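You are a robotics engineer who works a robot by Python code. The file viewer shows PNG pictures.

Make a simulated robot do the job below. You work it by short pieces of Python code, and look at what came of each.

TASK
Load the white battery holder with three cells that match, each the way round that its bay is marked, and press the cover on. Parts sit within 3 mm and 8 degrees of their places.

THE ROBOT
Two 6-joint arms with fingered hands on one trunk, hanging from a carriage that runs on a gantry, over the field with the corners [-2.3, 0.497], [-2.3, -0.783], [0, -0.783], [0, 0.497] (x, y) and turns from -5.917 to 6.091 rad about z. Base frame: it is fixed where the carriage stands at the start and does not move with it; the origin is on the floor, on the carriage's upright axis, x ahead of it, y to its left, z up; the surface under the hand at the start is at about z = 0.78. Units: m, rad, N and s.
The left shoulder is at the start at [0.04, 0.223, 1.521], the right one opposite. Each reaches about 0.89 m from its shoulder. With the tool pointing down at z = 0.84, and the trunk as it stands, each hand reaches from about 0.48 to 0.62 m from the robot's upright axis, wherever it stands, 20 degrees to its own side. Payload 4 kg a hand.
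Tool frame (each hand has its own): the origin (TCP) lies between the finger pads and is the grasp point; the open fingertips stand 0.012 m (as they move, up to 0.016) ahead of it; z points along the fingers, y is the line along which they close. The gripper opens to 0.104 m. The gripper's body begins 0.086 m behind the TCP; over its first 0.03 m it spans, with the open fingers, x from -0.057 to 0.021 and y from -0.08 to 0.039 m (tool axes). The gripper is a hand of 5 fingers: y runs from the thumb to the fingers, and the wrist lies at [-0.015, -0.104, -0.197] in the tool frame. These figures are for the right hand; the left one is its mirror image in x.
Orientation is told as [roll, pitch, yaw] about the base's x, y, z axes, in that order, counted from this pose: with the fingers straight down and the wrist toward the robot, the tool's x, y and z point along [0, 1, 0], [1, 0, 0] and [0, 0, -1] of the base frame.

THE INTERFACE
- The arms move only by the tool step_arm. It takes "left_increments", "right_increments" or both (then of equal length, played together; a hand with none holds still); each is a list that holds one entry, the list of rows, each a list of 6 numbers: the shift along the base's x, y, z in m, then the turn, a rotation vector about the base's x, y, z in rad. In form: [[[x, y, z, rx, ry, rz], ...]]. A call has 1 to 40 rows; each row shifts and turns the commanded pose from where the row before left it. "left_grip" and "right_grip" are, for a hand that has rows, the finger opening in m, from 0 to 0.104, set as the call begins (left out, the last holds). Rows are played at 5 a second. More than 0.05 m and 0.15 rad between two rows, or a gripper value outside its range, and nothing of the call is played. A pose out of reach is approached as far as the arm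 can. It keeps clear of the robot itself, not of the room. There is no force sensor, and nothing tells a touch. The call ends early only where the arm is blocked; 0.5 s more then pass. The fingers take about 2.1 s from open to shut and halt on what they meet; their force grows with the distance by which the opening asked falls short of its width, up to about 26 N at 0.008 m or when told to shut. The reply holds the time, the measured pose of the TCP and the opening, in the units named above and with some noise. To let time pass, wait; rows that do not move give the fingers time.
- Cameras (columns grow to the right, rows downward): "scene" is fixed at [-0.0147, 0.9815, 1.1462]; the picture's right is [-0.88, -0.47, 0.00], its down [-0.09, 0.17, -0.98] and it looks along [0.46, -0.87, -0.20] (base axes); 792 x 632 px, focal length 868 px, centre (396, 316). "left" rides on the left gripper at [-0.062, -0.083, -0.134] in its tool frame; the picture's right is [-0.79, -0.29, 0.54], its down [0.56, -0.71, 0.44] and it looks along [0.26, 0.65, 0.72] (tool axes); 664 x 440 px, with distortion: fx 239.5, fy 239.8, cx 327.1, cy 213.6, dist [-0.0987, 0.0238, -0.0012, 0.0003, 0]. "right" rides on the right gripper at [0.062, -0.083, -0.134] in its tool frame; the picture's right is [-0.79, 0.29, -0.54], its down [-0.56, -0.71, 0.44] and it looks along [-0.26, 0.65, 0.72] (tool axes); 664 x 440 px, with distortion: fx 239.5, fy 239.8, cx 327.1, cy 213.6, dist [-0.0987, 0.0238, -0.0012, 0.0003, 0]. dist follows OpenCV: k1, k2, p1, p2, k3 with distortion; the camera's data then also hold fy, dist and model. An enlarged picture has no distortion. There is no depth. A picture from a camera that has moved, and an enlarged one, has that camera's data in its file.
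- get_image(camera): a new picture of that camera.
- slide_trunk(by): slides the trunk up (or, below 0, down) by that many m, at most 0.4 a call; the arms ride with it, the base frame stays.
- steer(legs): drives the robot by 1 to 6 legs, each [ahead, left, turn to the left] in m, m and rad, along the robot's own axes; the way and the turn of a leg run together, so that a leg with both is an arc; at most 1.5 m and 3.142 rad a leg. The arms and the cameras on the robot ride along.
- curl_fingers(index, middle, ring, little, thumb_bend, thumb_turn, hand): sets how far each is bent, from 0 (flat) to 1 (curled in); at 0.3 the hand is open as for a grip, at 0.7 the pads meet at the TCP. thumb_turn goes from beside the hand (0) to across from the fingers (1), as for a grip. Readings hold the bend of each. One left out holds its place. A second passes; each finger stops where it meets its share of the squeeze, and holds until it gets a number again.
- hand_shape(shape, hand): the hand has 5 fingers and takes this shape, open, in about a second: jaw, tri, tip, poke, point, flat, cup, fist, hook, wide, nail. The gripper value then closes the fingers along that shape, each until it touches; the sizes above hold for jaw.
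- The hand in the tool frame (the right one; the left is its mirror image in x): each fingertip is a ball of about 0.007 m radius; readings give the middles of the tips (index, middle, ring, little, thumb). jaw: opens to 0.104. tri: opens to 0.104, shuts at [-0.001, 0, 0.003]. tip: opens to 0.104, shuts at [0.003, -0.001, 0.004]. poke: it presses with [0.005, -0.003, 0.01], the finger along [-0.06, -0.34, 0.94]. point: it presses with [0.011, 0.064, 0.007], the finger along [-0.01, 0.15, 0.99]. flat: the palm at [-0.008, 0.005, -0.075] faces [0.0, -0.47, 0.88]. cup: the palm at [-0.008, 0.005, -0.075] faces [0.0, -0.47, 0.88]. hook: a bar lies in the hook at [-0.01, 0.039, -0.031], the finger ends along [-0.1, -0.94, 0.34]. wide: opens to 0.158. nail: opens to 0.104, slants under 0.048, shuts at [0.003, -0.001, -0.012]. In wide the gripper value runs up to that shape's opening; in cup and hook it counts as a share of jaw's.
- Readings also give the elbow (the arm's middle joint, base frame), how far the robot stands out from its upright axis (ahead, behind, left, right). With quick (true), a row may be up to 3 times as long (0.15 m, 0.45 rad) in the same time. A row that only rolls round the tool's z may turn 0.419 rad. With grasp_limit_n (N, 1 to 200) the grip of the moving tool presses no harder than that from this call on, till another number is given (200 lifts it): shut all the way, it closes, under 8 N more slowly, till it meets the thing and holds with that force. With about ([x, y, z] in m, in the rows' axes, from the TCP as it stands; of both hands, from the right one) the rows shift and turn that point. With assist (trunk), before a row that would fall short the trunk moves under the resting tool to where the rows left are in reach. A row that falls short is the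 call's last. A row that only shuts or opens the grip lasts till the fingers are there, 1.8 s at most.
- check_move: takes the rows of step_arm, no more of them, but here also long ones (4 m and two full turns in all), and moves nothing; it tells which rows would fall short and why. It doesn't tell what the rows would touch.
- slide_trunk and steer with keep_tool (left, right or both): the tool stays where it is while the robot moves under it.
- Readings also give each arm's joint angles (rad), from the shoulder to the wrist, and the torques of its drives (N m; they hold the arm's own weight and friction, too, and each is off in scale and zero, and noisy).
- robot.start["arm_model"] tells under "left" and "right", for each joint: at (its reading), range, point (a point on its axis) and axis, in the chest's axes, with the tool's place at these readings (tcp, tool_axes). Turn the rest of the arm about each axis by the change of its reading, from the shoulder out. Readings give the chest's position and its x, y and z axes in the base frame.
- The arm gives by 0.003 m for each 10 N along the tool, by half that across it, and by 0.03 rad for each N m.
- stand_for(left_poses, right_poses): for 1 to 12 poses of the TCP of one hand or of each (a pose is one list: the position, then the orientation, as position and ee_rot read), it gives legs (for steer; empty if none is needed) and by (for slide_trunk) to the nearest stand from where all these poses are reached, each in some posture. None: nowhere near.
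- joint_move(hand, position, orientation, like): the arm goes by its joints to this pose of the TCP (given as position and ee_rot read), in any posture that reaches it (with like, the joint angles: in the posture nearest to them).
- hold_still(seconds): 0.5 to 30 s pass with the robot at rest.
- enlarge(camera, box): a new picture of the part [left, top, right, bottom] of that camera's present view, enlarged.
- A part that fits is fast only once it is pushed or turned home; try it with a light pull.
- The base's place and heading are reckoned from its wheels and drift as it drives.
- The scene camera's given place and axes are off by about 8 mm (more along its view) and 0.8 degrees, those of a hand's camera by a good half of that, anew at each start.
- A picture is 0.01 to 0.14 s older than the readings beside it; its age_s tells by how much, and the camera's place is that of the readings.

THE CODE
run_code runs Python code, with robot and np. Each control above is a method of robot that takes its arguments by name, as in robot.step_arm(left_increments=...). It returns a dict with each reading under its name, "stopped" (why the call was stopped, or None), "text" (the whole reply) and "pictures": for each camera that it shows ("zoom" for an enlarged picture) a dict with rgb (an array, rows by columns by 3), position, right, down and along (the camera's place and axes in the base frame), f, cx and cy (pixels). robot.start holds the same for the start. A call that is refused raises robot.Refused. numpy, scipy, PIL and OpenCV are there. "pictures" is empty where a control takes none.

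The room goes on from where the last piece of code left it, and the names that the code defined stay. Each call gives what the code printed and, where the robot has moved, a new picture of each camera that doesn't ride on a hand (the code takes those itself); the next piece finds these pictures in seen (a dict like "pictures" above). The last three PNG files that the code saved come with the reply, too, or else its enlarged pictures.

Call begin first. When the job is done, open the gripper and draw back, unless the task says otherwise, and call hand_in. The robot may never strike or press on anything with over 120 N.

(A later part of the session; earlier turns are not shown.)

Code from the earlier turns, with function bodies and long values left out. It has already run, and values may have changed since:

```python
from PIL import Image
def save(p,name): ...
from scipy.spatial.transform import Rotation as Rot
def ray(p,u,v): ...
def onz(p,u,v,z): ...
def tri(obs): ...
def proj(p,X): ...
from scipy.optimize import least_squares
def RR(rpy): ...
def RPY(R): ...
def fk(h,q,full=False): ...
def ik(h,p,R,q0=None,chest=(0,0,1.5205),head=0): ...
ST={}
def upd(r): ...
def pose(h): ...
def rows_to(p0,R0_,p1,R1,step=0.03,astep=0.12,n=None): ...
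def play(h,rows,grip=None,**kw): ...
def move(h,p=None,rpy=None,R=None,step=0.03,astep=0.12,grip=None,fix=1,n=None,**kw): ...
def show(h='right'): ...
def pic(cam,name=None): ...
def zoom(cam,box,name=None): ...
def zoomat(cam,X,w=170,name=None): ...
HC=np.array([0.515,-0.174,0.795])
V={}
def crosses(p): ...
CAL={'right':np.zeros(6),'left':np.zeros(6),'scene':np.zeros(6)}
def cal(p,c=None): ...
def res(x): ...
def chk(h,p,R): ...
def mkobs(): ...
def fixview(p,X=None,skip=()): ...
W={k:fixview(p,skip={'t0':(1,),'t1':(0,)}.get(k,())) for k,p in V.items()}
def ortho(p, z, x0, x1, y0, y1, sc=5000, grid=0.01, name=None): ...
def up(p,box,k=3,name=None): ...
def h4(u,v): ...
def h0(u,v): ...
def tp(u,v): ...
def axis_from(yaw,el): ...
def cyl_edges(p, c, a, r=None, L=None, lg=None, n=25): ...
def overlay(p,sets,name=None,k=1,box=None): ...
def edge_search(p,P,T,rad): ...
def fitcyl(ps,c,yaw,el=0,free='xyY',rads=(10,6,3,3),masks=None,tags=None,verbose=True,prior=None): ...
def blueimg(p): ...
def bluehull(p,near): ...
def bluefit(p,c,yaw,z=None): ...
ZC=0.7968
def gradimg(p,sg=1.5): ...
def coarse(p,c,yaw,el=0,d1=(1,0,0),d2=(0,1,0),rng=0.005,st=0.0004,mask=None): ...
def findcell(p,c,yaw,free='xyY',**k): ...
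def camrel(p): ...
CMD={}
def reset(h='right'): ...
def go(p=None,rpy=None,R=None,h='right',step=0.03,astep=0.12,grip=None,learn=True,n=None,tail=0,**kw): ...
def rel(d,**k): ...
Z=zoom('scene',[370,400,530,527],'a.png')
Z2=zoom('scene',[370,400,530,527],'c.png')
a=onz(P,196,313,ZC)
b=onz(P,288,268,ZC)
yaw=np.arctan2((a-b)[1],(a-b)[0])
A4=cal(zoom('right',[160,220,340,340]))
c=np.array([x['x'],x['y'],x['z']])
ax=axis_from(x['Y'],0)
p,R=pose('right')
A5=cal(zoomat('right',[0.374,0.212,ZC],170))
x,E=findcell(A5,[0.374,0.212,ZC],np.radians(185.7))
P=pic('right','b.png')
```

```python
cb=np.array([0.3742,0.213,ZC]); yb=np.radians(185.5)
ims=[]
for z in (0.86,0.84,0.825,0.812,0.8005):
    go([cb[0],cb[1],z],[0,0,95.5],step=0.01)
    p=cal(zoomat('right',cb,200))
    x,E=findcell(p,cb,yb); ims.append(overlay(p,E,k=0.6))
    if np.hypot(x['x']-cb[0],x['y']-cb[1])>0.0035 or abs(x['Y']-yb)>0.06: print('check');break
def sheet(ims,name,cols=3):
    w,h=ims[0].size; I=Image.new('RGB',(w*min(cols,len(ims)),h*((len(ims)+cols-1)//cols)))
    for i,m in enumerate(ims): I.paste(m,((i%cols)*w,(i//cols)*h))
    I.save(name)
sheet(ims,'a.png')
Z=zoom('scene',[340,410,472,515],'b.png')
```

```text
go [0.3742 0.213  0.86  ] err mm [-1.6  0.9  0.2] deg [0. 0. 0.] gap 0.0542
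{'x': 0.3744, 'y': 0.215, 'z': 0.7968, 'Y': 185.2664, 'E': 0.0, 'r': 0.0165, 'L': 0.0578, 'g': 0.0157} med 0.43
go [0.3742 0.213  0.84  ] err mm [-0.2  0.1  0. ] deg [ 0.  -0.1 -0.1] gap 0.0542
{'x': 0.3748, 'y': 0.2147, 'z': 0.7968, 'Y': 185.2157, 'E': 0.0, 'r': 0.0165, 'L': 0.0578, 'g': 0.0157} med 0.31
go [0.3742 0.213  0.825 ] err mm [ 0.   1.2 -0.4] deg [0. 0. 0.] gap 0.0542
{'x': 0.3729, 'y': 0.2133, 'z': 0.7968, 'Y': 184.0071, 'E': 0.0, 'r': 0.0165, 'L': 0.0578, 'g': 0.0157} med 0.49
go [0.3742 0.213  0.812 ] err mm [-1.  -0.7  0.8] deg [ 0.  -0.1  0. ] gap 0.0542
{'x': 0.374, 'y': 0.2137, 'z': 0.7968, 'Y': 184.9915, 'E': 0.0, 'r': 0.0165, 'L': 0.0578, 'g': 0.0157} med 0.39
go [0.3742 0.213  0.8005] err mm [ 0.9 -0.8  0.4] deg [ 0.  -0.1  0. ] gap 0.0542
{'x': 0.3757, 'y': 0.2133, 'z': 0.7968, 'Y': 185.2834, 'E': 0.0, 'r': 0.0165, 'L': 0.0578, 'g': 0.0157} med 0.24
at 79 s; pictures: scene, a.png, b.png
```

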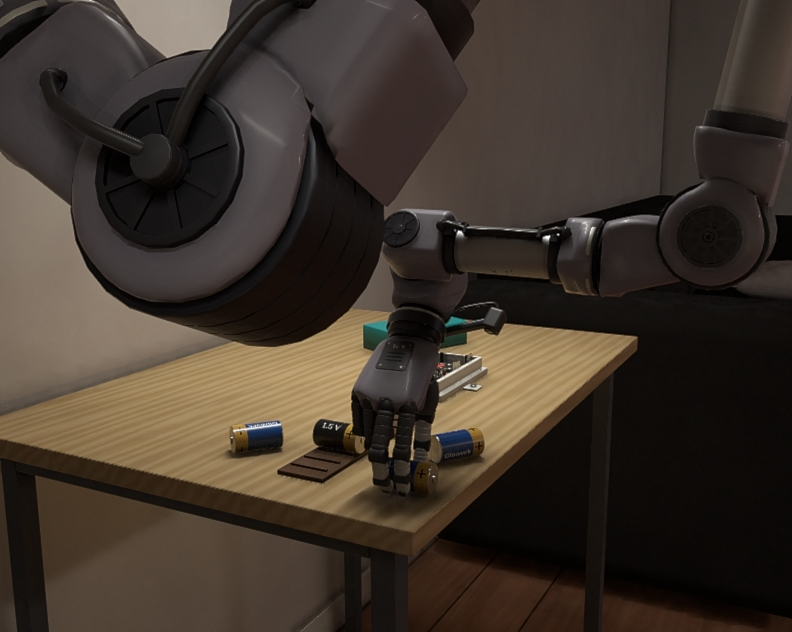

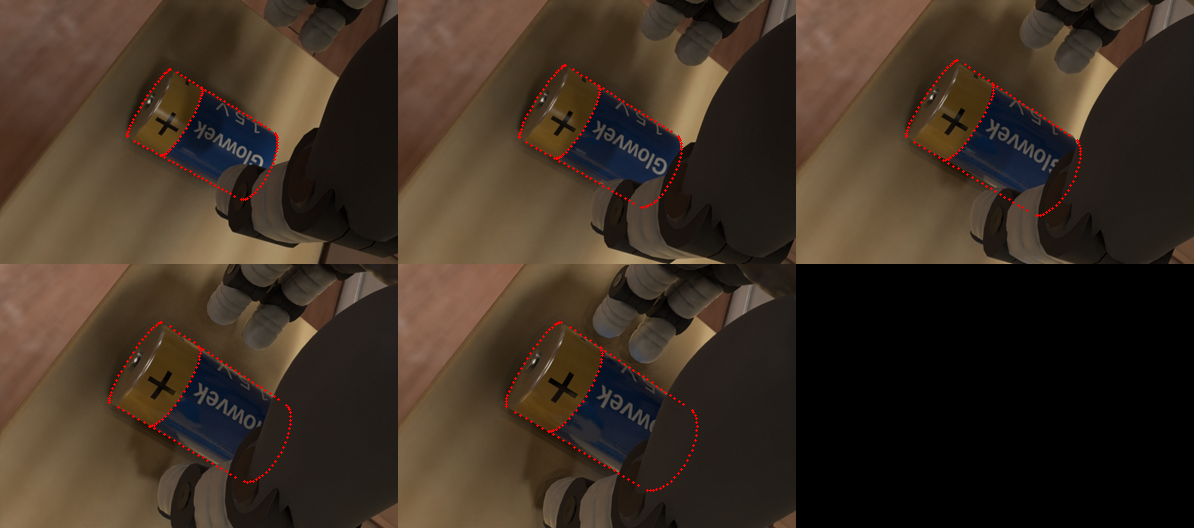

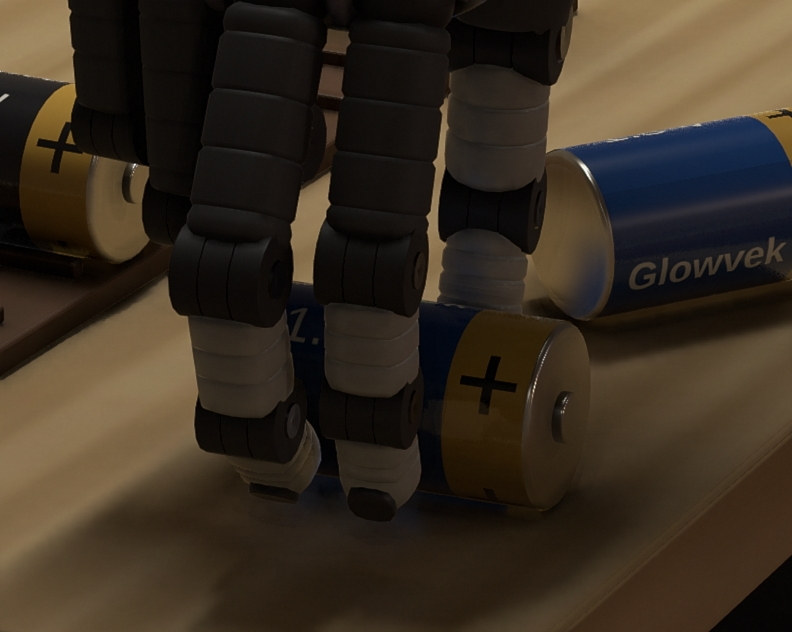

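```python
go([0.3745,0.2137,0.8008],[0,0,95.3])
r=play('right',[[0.]*6],grip=0.0,grasp_limit_n=12); r=play('right',[[0.]*6]*4)
print(r['right_finger_gap'],r['right_fingertips'])
rel([0,0,0.02],step=0.007)
rel([0,0,0.07],step=0.02)
print(ST['right_finger_gap'],ST['right_fingertips'])
def toolcam(p):
    # the picture with its camera given in the tool frame (nominal mount + calibration)
    q=dict(p); q['position']=np.array([0.0624,-0.0837,-0.1343])
    q['right'],q['down'],q['along']=RCT.T
    return cal(q)
Rs=[camrel(p)[1] for p in V.values()]; RCT=Rot.from_matrix(np.array(Rs)).mean().as_matrix(); print(RCT, np.mean([camrel(p)[0] for p in V.values()],0))
def inhand(sign,name=None,c0=(0,0,0.004)):
    p=toolcam(zoom('right',[220,190,420,323])); 
    mask=lambda q: thumbmask(p,q)
    c=coarse(p,c0,0 if sign>0 else np.pi,d1=(1,0,0),d2=(0,1,0),rng=0.004,mask=mask)
    x,E=fitcyl([p],c,0 if sign>0 else np.pi,free='xyzYE',rads=(8,5,3,3),masks=[mask],prior=dict(z=0.001,E=0.02))
    overlay(p,E,name,k=1.5); return x,p
def thumbmask(p,q): return 1.0*((q[:,0]-420)*1.0+(q[:,1]-260)*0.55<0)
x,p=inhand(1,'a.png')
Z=zoom('scene',[340,340,472,445],'b.png')
```

```text
go [0.3745 0.2137 0.8008] err mm [ 0.4 -0.6 -0.7] deg [ 0.  -0.1  0.1] gap 0.0542
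0.0275 [[0.0067, 0.0209, 0.0047], [-0.0101, 0.0217, 0.0046], [-0.0271, -0.0064, -0.0643], [-0.0421, -0.0072, -0.0692], [0.0, -0.0223, 0.0035]]
go [0.3745 0.2136 0.8207] err mm [ 0.4  0.2 -0. ] deg [-0.   0.2  0.1] gap 0.0272
go [0.3746 0.2136 0.8907] err mm [-0.1 -0.   1.3] deg [-0.   0.1  0.1] gap 0.0272
0.0272 [[0.0067, 0.0209, 0.0047], [-0.0101, 0.0217, 0.0046], [-0.027, -0.0046, -0.0658], [-0.0429, -0.0083, -0.0694], [0.0, -0.0223, 0.0035]]
[[-0.7886 -0.5584 -0.2575]
 [ 0.2886 -0.7059  0.6469]
 [-0.543   0.4358  0.7178]] [ 0.0625 -0.0841 -0.1345]
{'x': -0.0001, 'y': 0.0017, 'z': 0.0066, 'Y': -0.2253, 'E': 0.1232, 'r': 0.0165, 'L': 0.0578, 'g': 0.0157} med 0.25
at 84 s; pictures: scene, a.png, b.png
```

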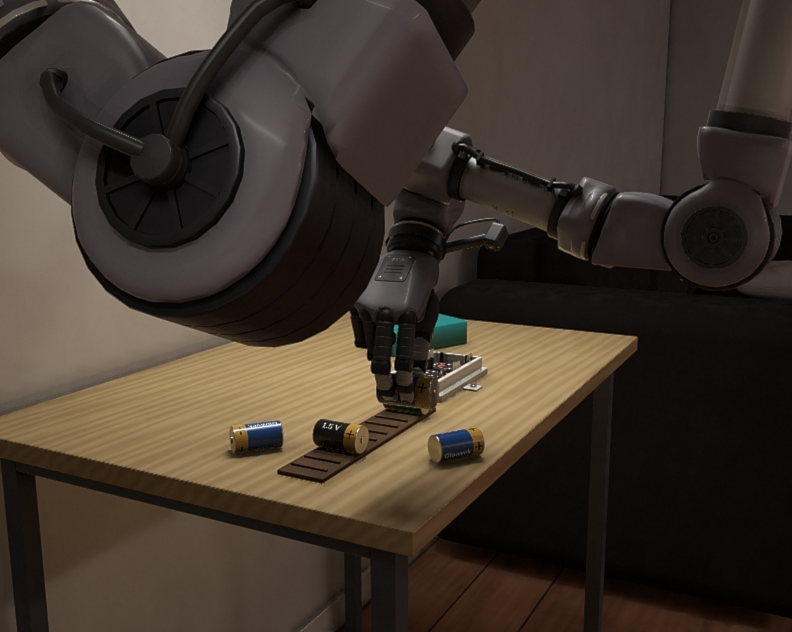

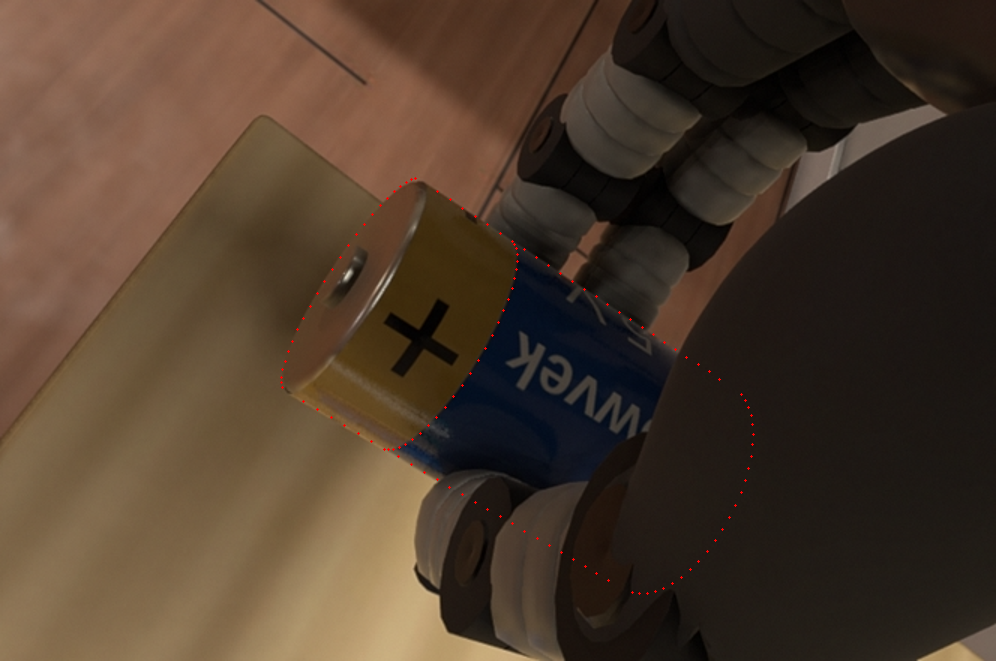

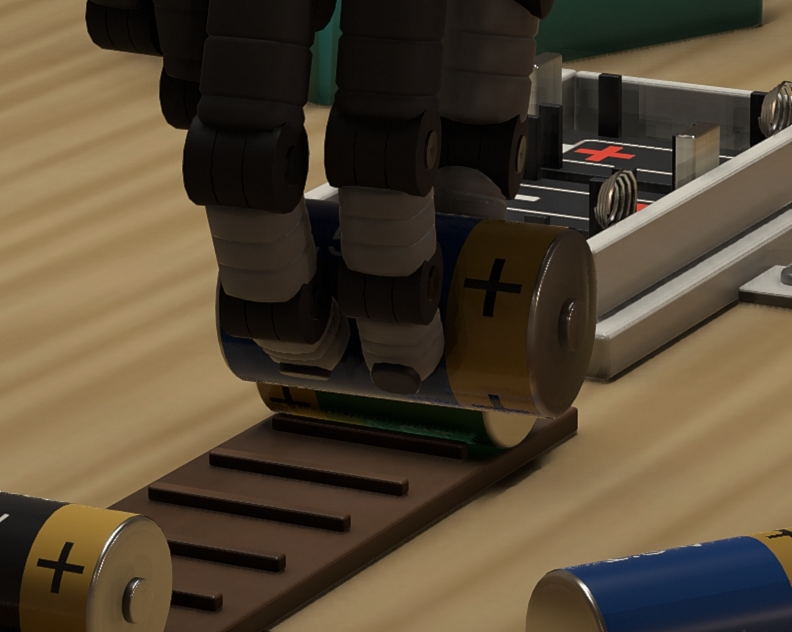

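```python
go([0.48,0.22,0.93],[0,0,90.6])
r=upd(robot.steer(legs=[[0,-0.41,0]])); reset(); show(); show('left')
ch=np.array(ST['chest position'])
pl=np.array([0.625,0.08,0.92]);Rl=RR(np.radians([0,0,-45]))
print(ik('left',pl,Rl,ST['left_joint angles'],chest=ch))
print(chk('left',pl,Rl))
P=pic('right','a.png')
```

```text
go [0.48 0.22 0.93] err mm [-0.7 -0.1 -0.5] deg [0.2 0.2 0.1] gap 0.0272
right [ 0.4782 -0.2006  0.9291] [ 0.1  0.  90.5] gap 0.0272 q [0.335, -0.04, 0.0, 1.581, 0.637, -1.852, -1.367] chest [0.0005, -0.0455, 1.4032] base [-0.0024, -0.0461, -0.001]
left [0.6202 0.3167 1.2008] [  0.2 -29.9  -0.3] gap 0.1036 q [0.377, 0.394, 0.0, 1.986, 0.298, -1.171, 0.166] chest [0.0005, -0.0455, 1.4032] base [-0.0024, -0.0461, -0.001]
(array([ 0.554 , -0.1403,  0.    ,  1.1561,  0.318 , -1.2336, -0.7728]), np.float64(2.9911631515869913e-08), np.float64(0.2611601667480623))
every row is in reach
left fingertips at the last pose, as now bent (base frame): [[0.658, 0.031, 0.917], [0.673, 0.045, 0.916], [0.688, 0.06, 0.92], [0.702, 0.08, 0.938], [0.583, 0.121, 0.918]]
at 88 s; pictures: scene, a.png
```

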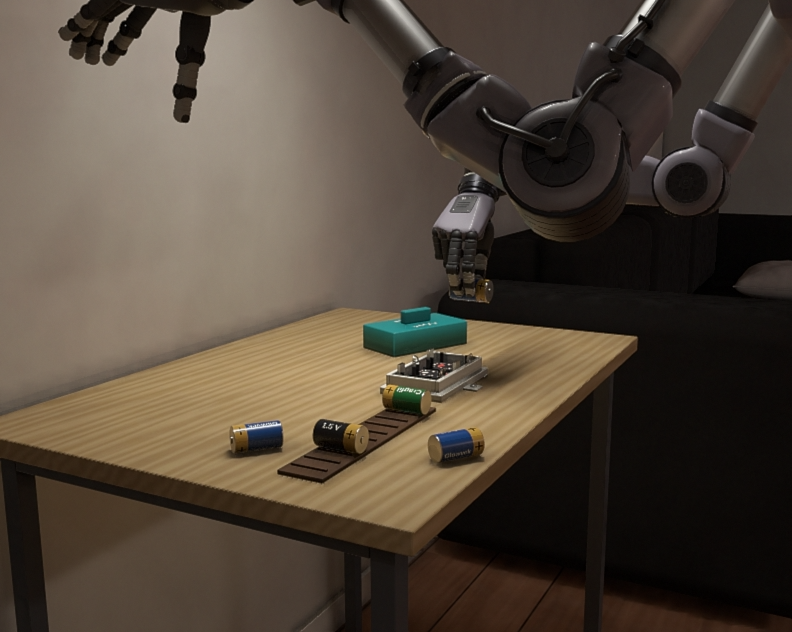

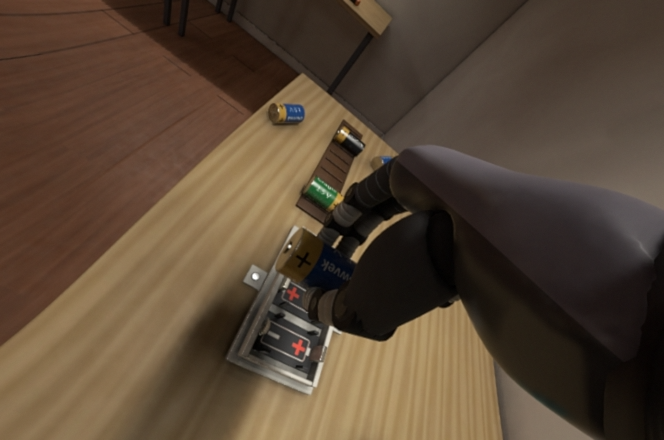

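```python
reset('left'); go(pl,R=Rl,h='left')
go([0.58,-0.20,0.93],[0,0,90.6])
PITCH=0.0496; ZF=0.7968
MK=np.array([[0.0149,PITCH,0],[-0.0149,0,0],[0.0149,-PITCH,0],[-0.0172,PITCH,0],[0.0172,0,0],[-0.0172,-PITCH,0]])
HP=np.array([0.5231,-0.1735,ZF,np.radians(0.63)])
def H2B(X,hp=None):
    hp=HP if hp is None else hp
    return np.atleast_2d(X)@Rot.from_euler('z',hp[3]).as_matrix().T+hp[:3]
def B2H(X,hp=None):
    hp=HP if hp is None else hp
    return (np.atleast_2d(X)-hp[:3])@Rot.from_euler('z',hp[3]).as_matrix()
PL=cal(zoomat('left',HC,150,'a.png')); PR=cal(zoomat('right',HC,260,'b.png'))
print(crosses(PL),crosses(PR))
print(proj(PL,H2B(MK)),proj(PR,H2B(MK)))
```

```text
go [0.625 0.08  0.92 ] err mm [-0.5 -0.8 -0.6] deg [-0.3  0.  -0.3] gap 0.1036
go [ 0.58 -0.2   0.93] err mm [-1.6  0.5  0.8] deg [ 0.1  0.2 -0.1] gap 0.0266
[(array([238.1792, 107.5188]), np.int32(798)), (array([350.3422, 206.5976]), np.int32(1245)), (array([192.9359, 361.4394]), np.int32(1263))] [(array([444.113 , 164.0493]), np.int32(345)), (array([336.2466, 210.2975]), np.int32(511)), (array([330.487 , 344.8775]), np.int32(653))]
[[207.6609 367.7325]
 [363.9456 213.519 ]
 [243.1835 117.1171]
 [364.1965 353.5636]
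 [216.543  237.3541]
 [385.4407  85.1845]] [[443.2822 165.2191]
 [335.2122 211.7666]
 [329.541  346.929 ]
 [388.9621 131.2861]
 [397.8101 247.2913]
 [255.0546 309.8101]]
at 93 s; pictures: scene, a.png, b.png
```

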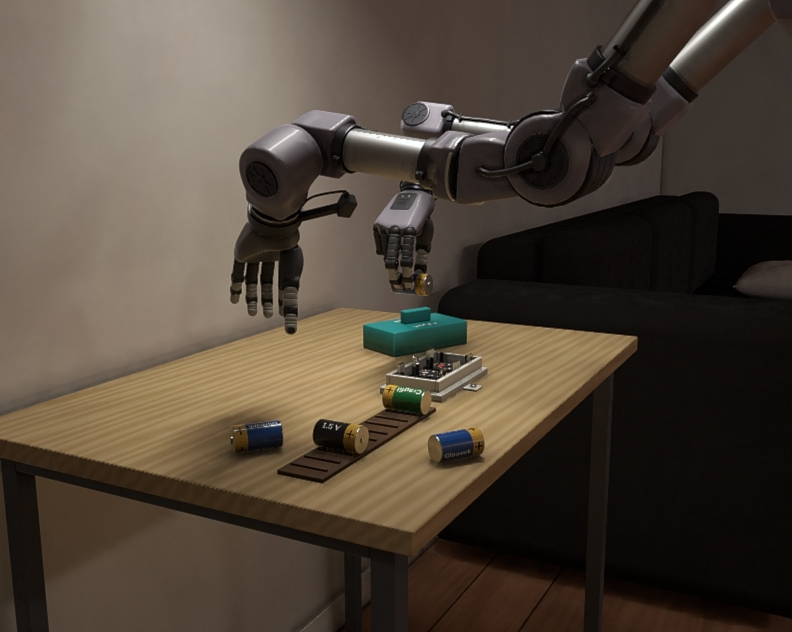

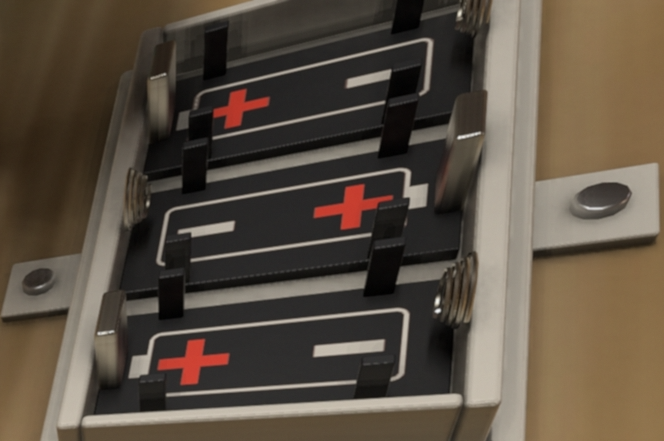

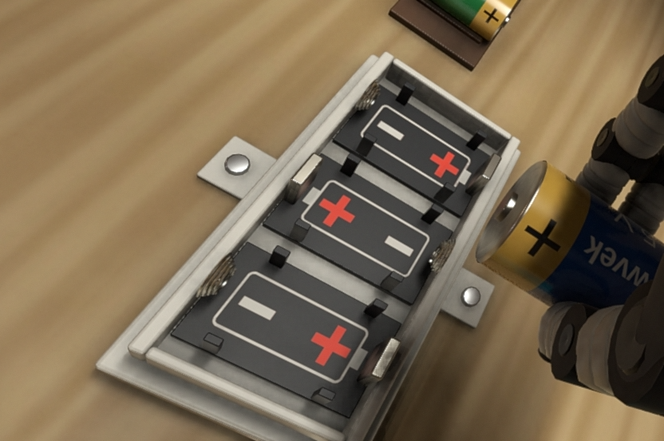

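```python
HM=dict(cl=0.0078,cw=0.0018,ml=0.0066,mw=0.0018,wx=0.042,wy=0.080,wz=0.013,bx=0.0495,by=0.0865,bz=-0.005,tx=0.0705,ty=0.011,tz=-0.012)
def seg(a,b,n,tag,out):
    a=np.array(a,float);b=np.array(b,float);t=(b-a)/np.linalg.norm(b-a)
    for s_ in (np.arange(n)+0.5)/n: out.append((a+(b-a)*(0.08+0.84*s_),t,tag))
def hmodel(m=None):
    m=HM if m is None else m; o=[]
    for i in range(3):
        c=MK[i];l,w=m['cl'],m['cw']
        for sx in(1,-1):
            for sy in (1,-1):
                seg(c+[sx*w,sy*w,0],c+[sx*l,sy*w,0],2,'mark',o); seg(c+[sx*w,sy*w,0],c+[sx*w,sy*l,0],2,'mark',o)
            seg(c+[sx*l,-w*.6,0],c+[sx*l,w*.6,0],2,'mark',o); seg(c+[-w*.6,sx*l,0],c+[w*.6,sx*l,0],2,'mark',o)
        c=MK[3+i];l,w=m['ml'],m['mw']
        for sx in(1,-1):
            seg(c+[-l,sx*w,0],c+[l,sx*w,0],4,'mark',o); seg(c+[sx*l,-w*.6,0],c+[sx*l,w*.6,0],2,'mark',o)
    for k in 'wb':
        x,y,z=m[k+'x'],m[k+'y'],m[k+'z']
        for s_ in(1,-1):
            seg([s_*x,-y,z],[s_*x,y,z],24,k+'x%d'%s_,o); seg([-x,s_*y,z],[x,s_*y,z],14,k+'y%d'%s_,o)
    for s_ in(1,-1):
        x,y,z=m['tx'],m['ty'],m['tz']
        seg([s_*x,-y,z],[s_*x,y,z],6,'tab',o)
        for s2 in (1,-1): seg([s_*(x-0.016),s2*y,z],[s_*x,s2*y,z],5,'tab',o)
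    return np.array([a for a,b,c in o]),np.array([b for a,b,c in o]),np.array([c for a,b,c in o])
def toH(p,hp=None):
    hp=HP if hp is None else hp
    q=dict(p);Rz=Rot.from_euler('z',hp[3]).as_matrix()
    q['position']=B2H(p['position'],hp)[0]
    for k in('right','down','along'): q[k]=Rz.T@p[k]
    return q
def shift(p,v):
    # v: translation(3), rotation about the holder origin (3)
    q=dict(p);Rv=Rot.from_rotvec(v[3:6]).as_matrix();q['position']=Rv@p['position']+v[:3]
    for k in('right','down','along'): q[k]=Rv@p[k]
    return q
def regH(pH,rads=(6,4,2.5),tags=None,mask=None,sig=(0.003,0.006),verbose=True):
    P,T,G=hmodel();v=np.zeros(6)
    for rad in rads:
        e,nn,wt=edge_search(shift(pH,v),P,T,rad)
        if tags: wt=wt*np.array([any(g.startswith(t) for t in tags) for g in G])
        if mask is not None: wt=wt*mask(e)
        f=lambda v: np.r_[np.sum((proj(shift(pH,v),P)-e)*nn,1)*wt,v[:3]/sig[0],v[3:]/sig[1]]
        s_=least_squares(f,v,loss='cauchy',f_scale=0.7,x_scale=0.001);v=s_.x
    if verbose: print('regH',(v[:3]*1000).round(1),np.degrees(v[3:]).round(2),'med',np.median(np.abs(s_.fun[:-6][wt>0.3])).round(2))
    return shift(pH,v),v
keys=['h0','h1','h2','h3','h4','h5','h6','h7','h10','t2','t3','t4','top']
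WH={k:regH(toH(W[k]),tags=['mark'],rads=(3,2),sig=(0.001,0.002))[0] for k in keys}
names=list(HM)
for rad in (5,3,2):
    P,T,G=hmodel(); M={k:edge_search(WH[k],P,T,rad) for k in keys}
    def f(v):
        P=hmodel(dict(zip(names,v)))[0]
        return np.concatenate([np.sum((proj(WH[k],P)-M[k][0])*M[k][1],1)*M[k][2] for k in keys])
    s_=least_squares(f,[HM[k] for k in names],loss='cauchy',f_scale=0.7,x_scale=0.001); HM=dict(zip(names,s_.x))
print({k:round(v,4) for k,v in HM.items()})
overlay(WH['h7'],[hmodel()[0]],'a.png',k=1.6);overlay(WH['h4'],[hmodel()[0]],'b.png',k=1.6)
```

```text
regH [-0.1 -0.   0.2] [-0.    0.01  0.  ] med 0.27
regH [-0. -0.  0.] [ 0.   -0.01 -0.03] med 0.28
regH [-0.1 -0.  -0.3] [-0.01  0.01  0.03] med 0.26
regH [-0.1 -0.1 -0.2] [-0.    0.   -0.06] med 0.26
regH [-0.1 -0.2 -0. ] [ 0.   -0.   -0.01] med 0.31
regH [-0.   0.1 -0.5] [-0.01  0.   -0.02] med 0.29
regH [-0.1 -0.1 -0.1] [-0.   -0.   -0.03] med 0.26
regH [-0.1 -0.1 -0.1] [-0.  0. -0.] med 0.29
regH [-0.  -0.  -0.1] [ 0.01  0.01 -0.02] med 0.3
regH [-0.1  0.1 -0.3] [-0.01  0.01  0.02] med 0.32
regH [-0.1 -0.1 -0. ] [0.   0.   0.01] med 0.27
regH [-0.2 -0.  -0.1] [-0.   -0.   -0.01] med 0.26
regH [-0.1 -0.1 -0.1] [-0.01 -0.   -0.02] med 0.26
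{'cl': np.float64(0.008), 'cw': np.float64(0.002), 'ml': np.float64(0.0067), 'mw': np.float64(0.002), 'wx': np.float64(0.0423), 'wy': np.float64(0.08), 'wz': np.float64(0.0127), 'bx': np.float64(0.0495), 'by': np.float64(0.0871), 'bz': np.float64(-0.0058), 'tx': np.float64(0.0711), 'ty': np.float64(0.0117), 'tz': np.float64(-0.0127)}
at 93 s; pictures: a.png, b.png
```

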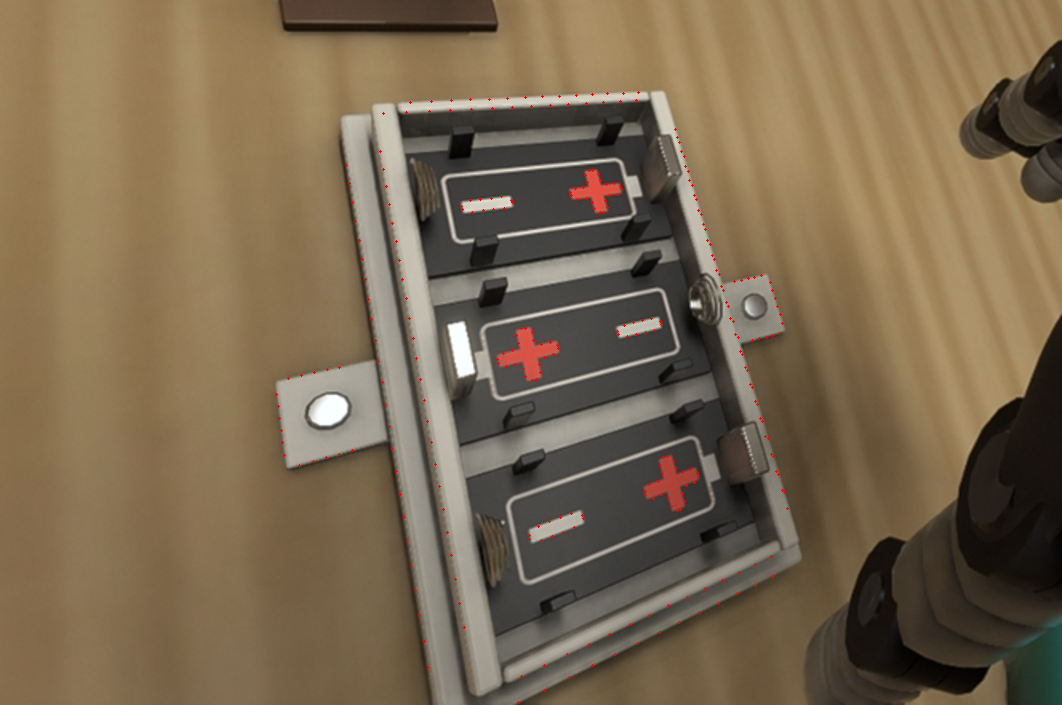

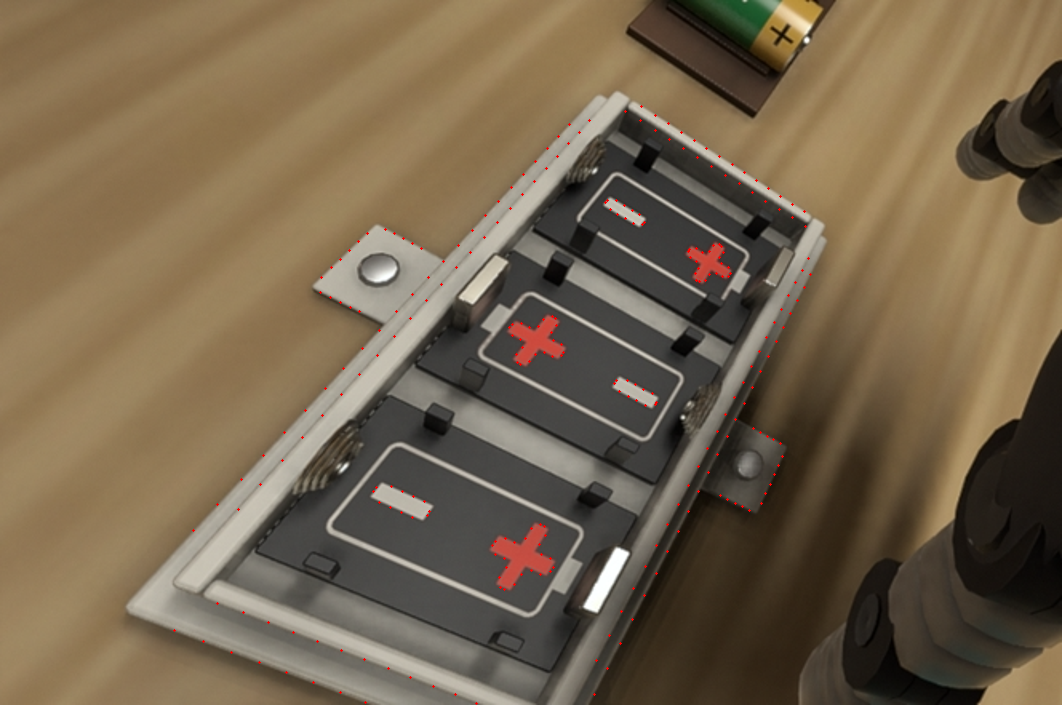

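```python
def precross(pH,maxd=30):
    cs=crosses(pH);pr=proj(pH,MK[:3]);O=[]
    for c,a in cs:
        j=np.argmin(np.linalg.norm(pr-c,axis=1))
        if np.linalg.norm(pr[j]-c)<maxd:O.append((j,c))
    if not O: return pH
    f=lambda v: np.r_[np.concatenate([proj(shift(pH,np.r_[v,0,0,0]),MK[j])[0]-c for j,c in O]),v/0.004]
    return shift(pH,np.r_[least_squares(f,np.zeros(3),x_scale=0.001).x,0,0,0])
def campose(p): return {k:p[k] for k in('position','right','down','along')}
PL2=cal(zoomat('left',HC,210))
LH,v=regH(precross(toH(PL2))); print(LH['position'],toH(PL2)['position'])
overlay(LH,[hmodel()[0]],'a.png',k=1.6)
LP=campose(LH)
L1=dict(PL);L1.update(LP)
ortho(L1,0.0165,-0.05,0.05,-0.08,0.08,sc=7000,grid=0.005,name='b.png')
RH,v=regH(toH(PR))
Zs=zoom('scene',[370,320,502,425])
print(crosses(Zs))
# scene: manual points
pts=[((426,273),MK[2]),((429,457),[-HM['bx'],HM['by'],HM['bz']]),((59,405),[HM['bx'],HM['by'],HM['bz']]),((705,289),[-HM['bx'],-HM['by'],HM['bz']]),((411,372),[-HM['wx'],HM['wy'],HM['wz']]),((672,224),[-HM['wx'],-HM['wy'],HM['wz']]),((98,328),[HM['wx'],HM['wy'],HM['wz']]),((641,421),[-HM['tx'],HM['ty'],HM['tz']]),((675,397),[-HM['tx'],-HM['ty'],HM['tz']])]
SH=toH(Zs)
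def f(c):
    q=cal(SH,c); return np.r_[np.concatenate([proj(q,X)[0]-uv for uv,X in pts])/1.5,c[:3]/0.01,c[3:]/0.014]
s_=least_squares(f,np.zeros(6),x_scale=0.001);print(s_.x,s_.fun.round(1))
SH=cal(SH,s_.x);SP=campose(SH);CAL['scene']=s_.x
overlay(SH,[hmodel()[0]],'c.png',k=1.3)
```

```text
regH [-0.1 -0.9 -0.9] [ 0.44 -0.04  0.73] med 0.24
[-0.0041  0.2655  0.2545] [0.0024 0.2688 0.2573]
regH [-0.1 -1.   0.3] [-0.32 -0.07  0.01] med 0.24
[(array([425.3003, 273.2853]), np.int32(333))]
[ 0.015   0.0049 -0.0005 -0.0005 -0.0066  0.0001] [-0.9 -0.5 -0.   1.4 -0.4  0.1  1.2  0.9  2.3 -0.3  0.2  0.4 -0.   0.  -1.9 -1.2 -0.4 -0.8  1.5  0.5 -0.1 -0.  -0.5  0. ]
at 93 s; pictures: a.png, b.png, c.png
```

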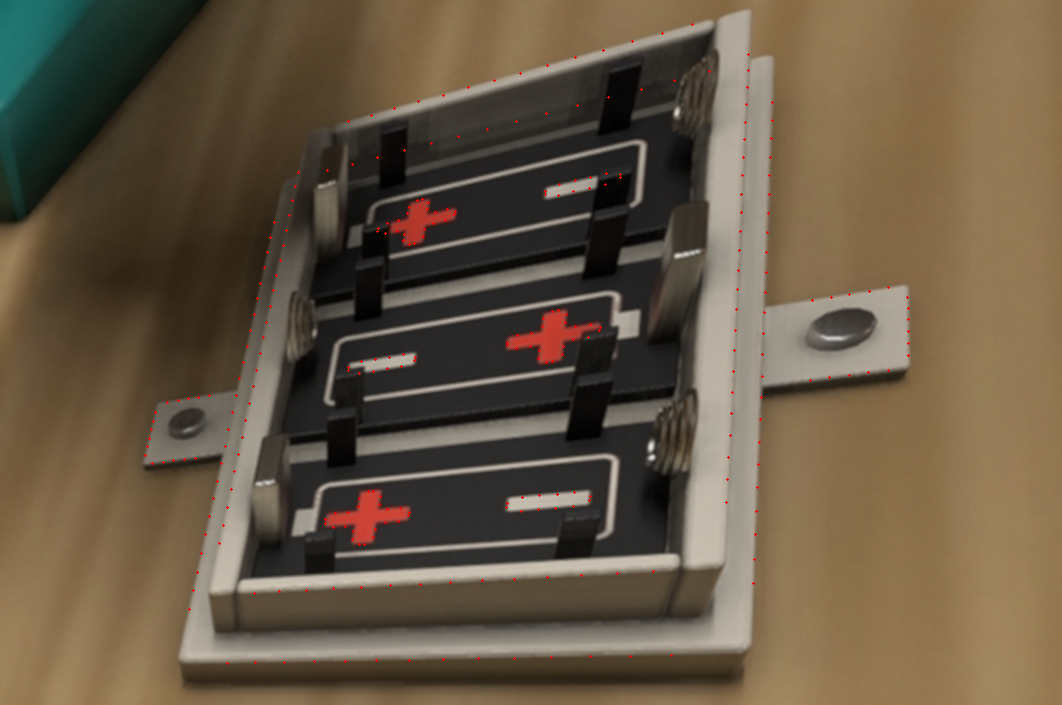

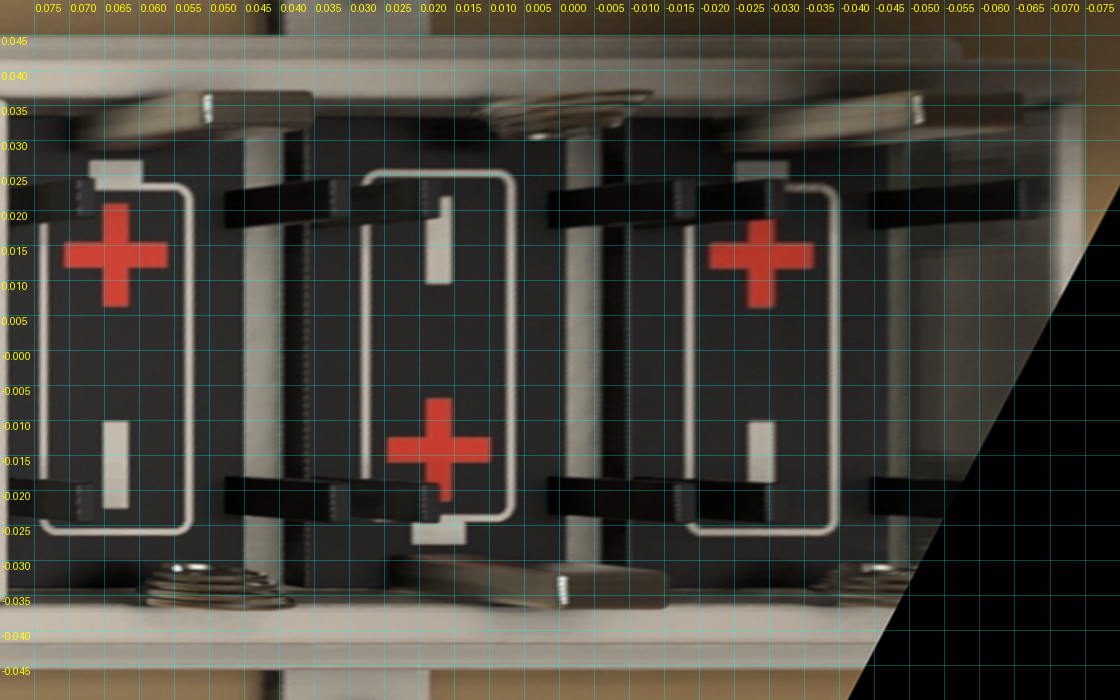

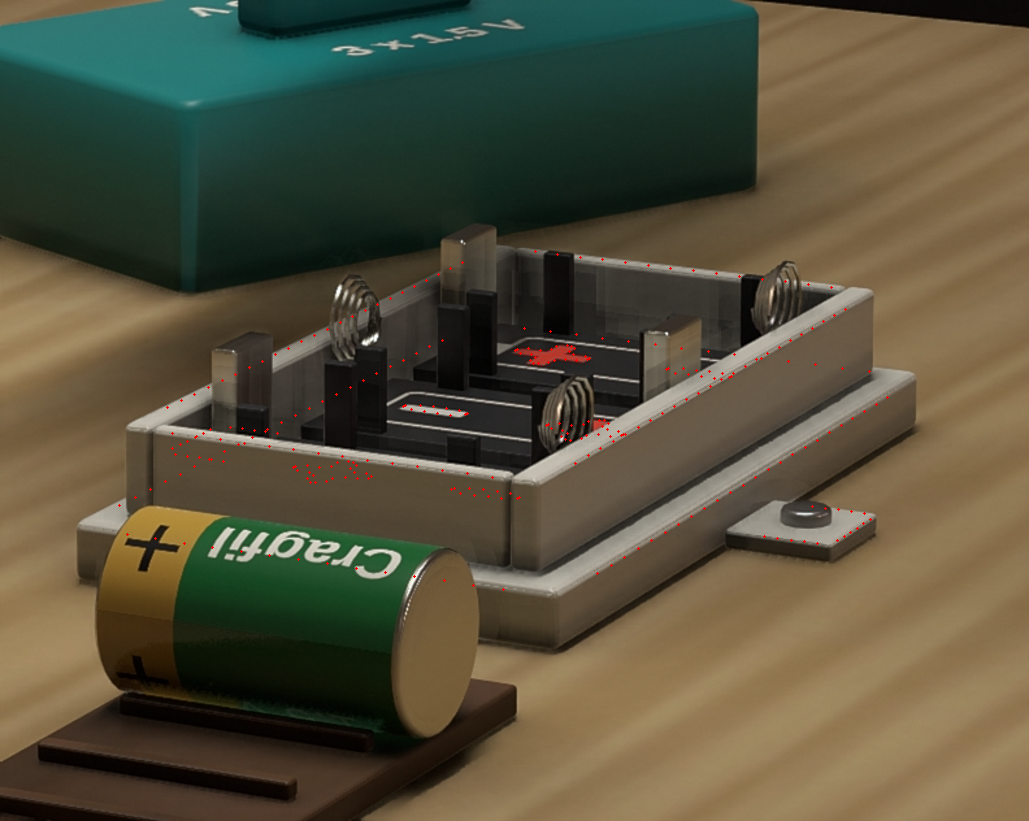

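```python
def lzoom(X,w=110,name=None):
    p=dict(PL2);p.update(LP); 
    full=dict(f=239.5,cx=327.1,cy=213.6,fy=239.8,dist=[-0.0987,0.0238,-0.0012,0.0003,0]);full.update(LP)
    u,v=proj(full,X)[0];h=w*440/664
    l=np.clip(u-w/2,0,664-w);t=np.clip(v-h/2,0,440-h)
    q=zoom('left',[l,t,l+w,t+h],name);q.update(LP);return q
def szoom(X,w=132,name=None):
    full=dict(f=868,cx=396,cy=316);full.update(SP)
    u,v=proj(full,X)[0];h=w*632/792
    q=zoom('scene',[u-w/2,v-h/2,u+w/2,v+h/2],name);q.update(SP);return q
tgt=H2B([0,0,0.055+0.004])[0]
go(tgt+[0,0,0.03],[0,0,90.63]); go(tgt,[0,0,90.63],step=0.01)
Lz=lzoom([0,0,0.04],140); Sz=szoom([0,0,0.03]); 
Rz=toH(cal(zoomat('right',H2B([-0.01,0,0.02])[0],300)))
c0=np.array([0,0,0.055]);E=[cyl_edges(p,c0,axis_from(np.pi,0))[0] for p in (Lz,Sz,Rz)]
overlay(Lz,[E[0],hmodel()[0]],'a.png',k=1.5);overlay(Sz,[E[1]],'b.png');overlay(Rz,[E[2],hmodel()[0]],'c.png',k=1.5)
print(ST['right_fingertips'])
```

```text
go [ 0.5231 -0.1735  0.8858] err mm [-0.5  0.2  0.1] deg [ 0.1 -0.2 -0.1] gap 0.0272
go [ 0.5231 -0.1735  0.8558] err mm [-0.7  1.4  0. ] deg [ 0.2  0.1 -0. ] gap 0.0272
[[0.0067, 0.0201, 0.0037], [-0.0099, 0.0201, 0.0041], [-0.0273, -0.0034, -0.0659], [-0.0433, -0.0069, -0.0697], [-0.0007, -0.0222, 0.0032]]
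at 95 s; pictures: scene, a.png, b.png, c.png
```

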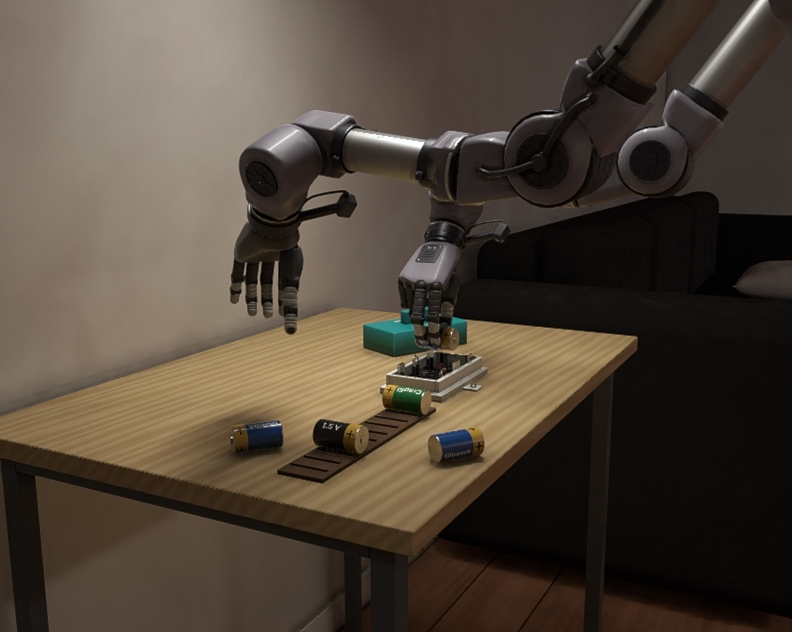

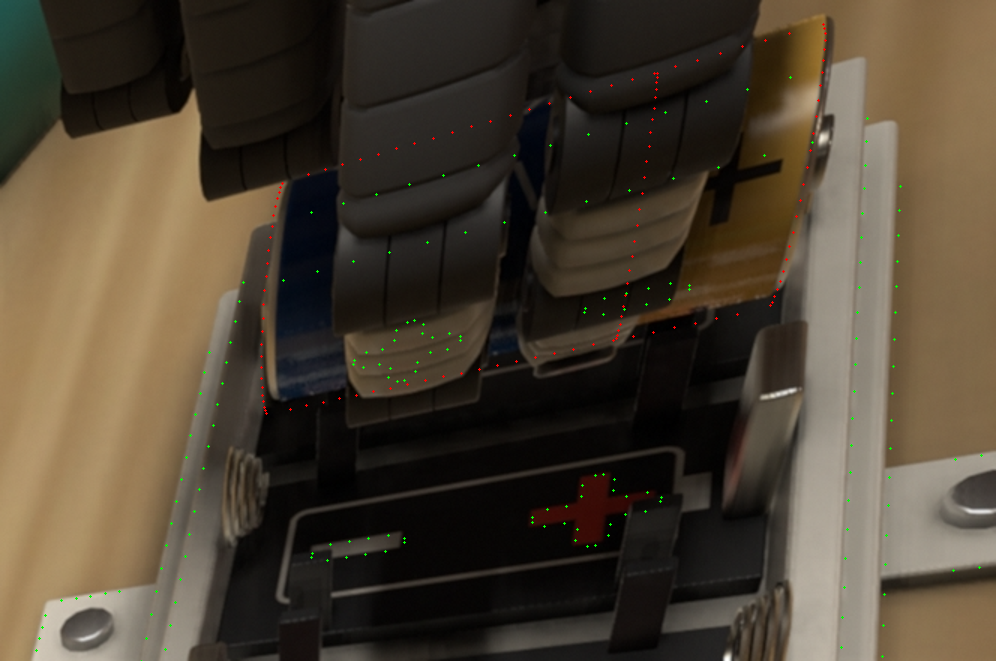

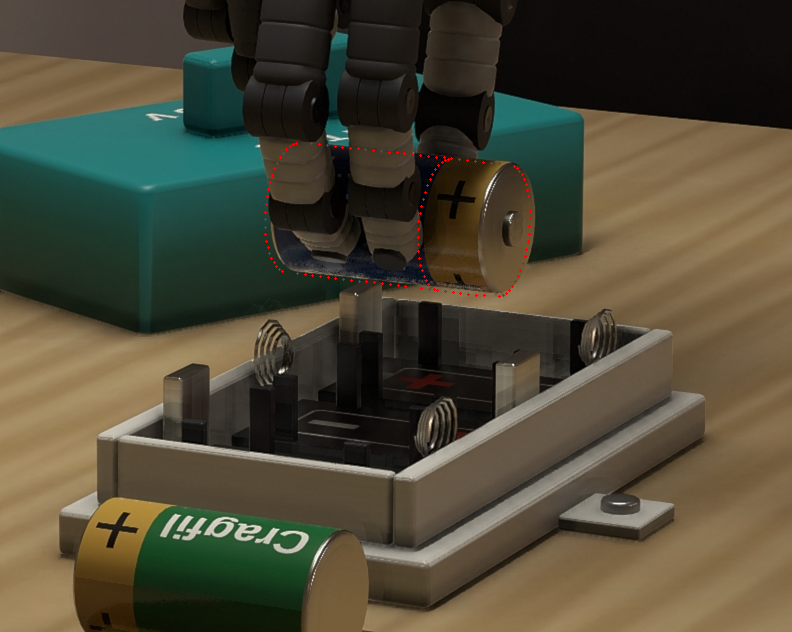

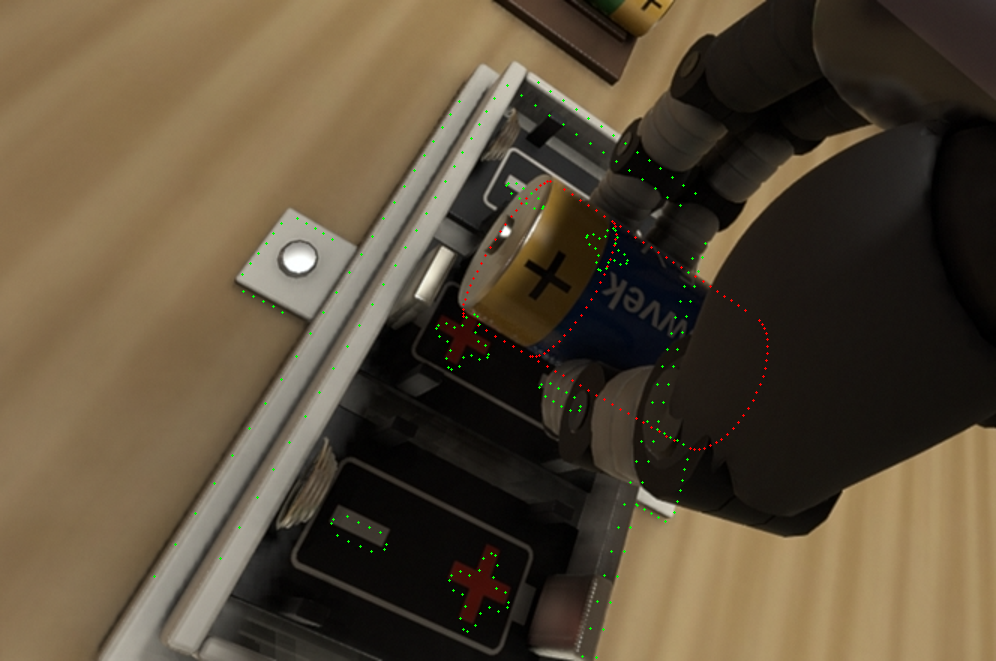

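```python
def handmask(p,hand='right',rad=0.0125):
    # rough mask of the three gripping fingers, in the holder frame
    pp,R=CMD[hand]['p'],CMD[hand]['R']; tips=np.array(ST[hand+'_fingertips'])
    pts=[]
    for i,sg in ((0,1),(1,1),(4,-1)):
        t=tips[i]
        for d in ([0,0,0],[0,0.006*sg,-0.008],[0,0.012*sg,-0.016],[0,0.016*sg,-0.026],[0,0.018*sg,-0.036],[0,0.019*sg,-0.046],[0,0.019*sg,-0.056],[0,0.018*sg,-0.066]):
            pts.append(B2H(pp+R@(t+np.array(d)))[0])
    pts=np.array(pts); cc=B2H(pp)[0]
    dep=(pts-p['position'])@p['along']; front=np.linalg.norm(pts-p['position'],axis=1)<np.linalg.norm(cc-p['position'])
    uv=proj(p,pts[front]);rr=p['f']*rad/dep[front]
    def m(q):
        ok=np.all(np.linalg.norm(q[:,None]-uv[None],axis=2)>rr[None],axis=1)
        if p['cam']=='right':
            x=(q[:,0]-p['cx'])/p['f'];y=(q[:,1]-p['cy'])/p['f']
            ok&=((x-0.10)+(y-0.22)*0.55<0)
        return ok*1.0
    return m
RzH,v=regH(Rz,mask=handmask(Rz),rads=(6,4,2.5))
ps=[Lz,Sz,RzH];ms=[handmask(p) for p in ps]
x,E=fitcyl(ps,[-0.001,0,0.055],np.pi,free='xyzYE',rads=(9,6,4,3),masks=ms)
x,E=fitcyl(ps,[x['x'],x['y'],x['z']],x['Y'],x['E'],free='xyzYErLg',rads=(4,3),masks=ms)
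c=np.array([x['x'],x['y'],x['z']])
ortho(Lz,c[2],-0.04,0.04,-0.03,0.03,sc=12000,grid=0.005).rotate(90,expand=True).save('a.png')
overlay(Sz,[E[1]],'b.png',k=3,box=(250,120,560,320));overlay(RzH,[E[2],hmodel()[0]],'c.png',k=1.5)
```

```text
regH [ 0.9 -1.4 -0.3] [-0.06 -0.01 -0.13] med 0.25
{'x': -0.0012, 'y': -0.001, 'z': 0.0554, 'Y': 178.637, 'E': 0.3918, 'r': 0.0165, 'L': 0.0578, 'g': 0.0157} med 0.9
{'x': -0.001, 'y': -0.001, 'z': 0.0554, 'Y': 179.0126, 'E': 0.6974, 'r': 0.0163, 'L': 0.0577, 'g': 0.0153} med 0.56
at 95 s; pictures: a.png, b.png, c.png
```

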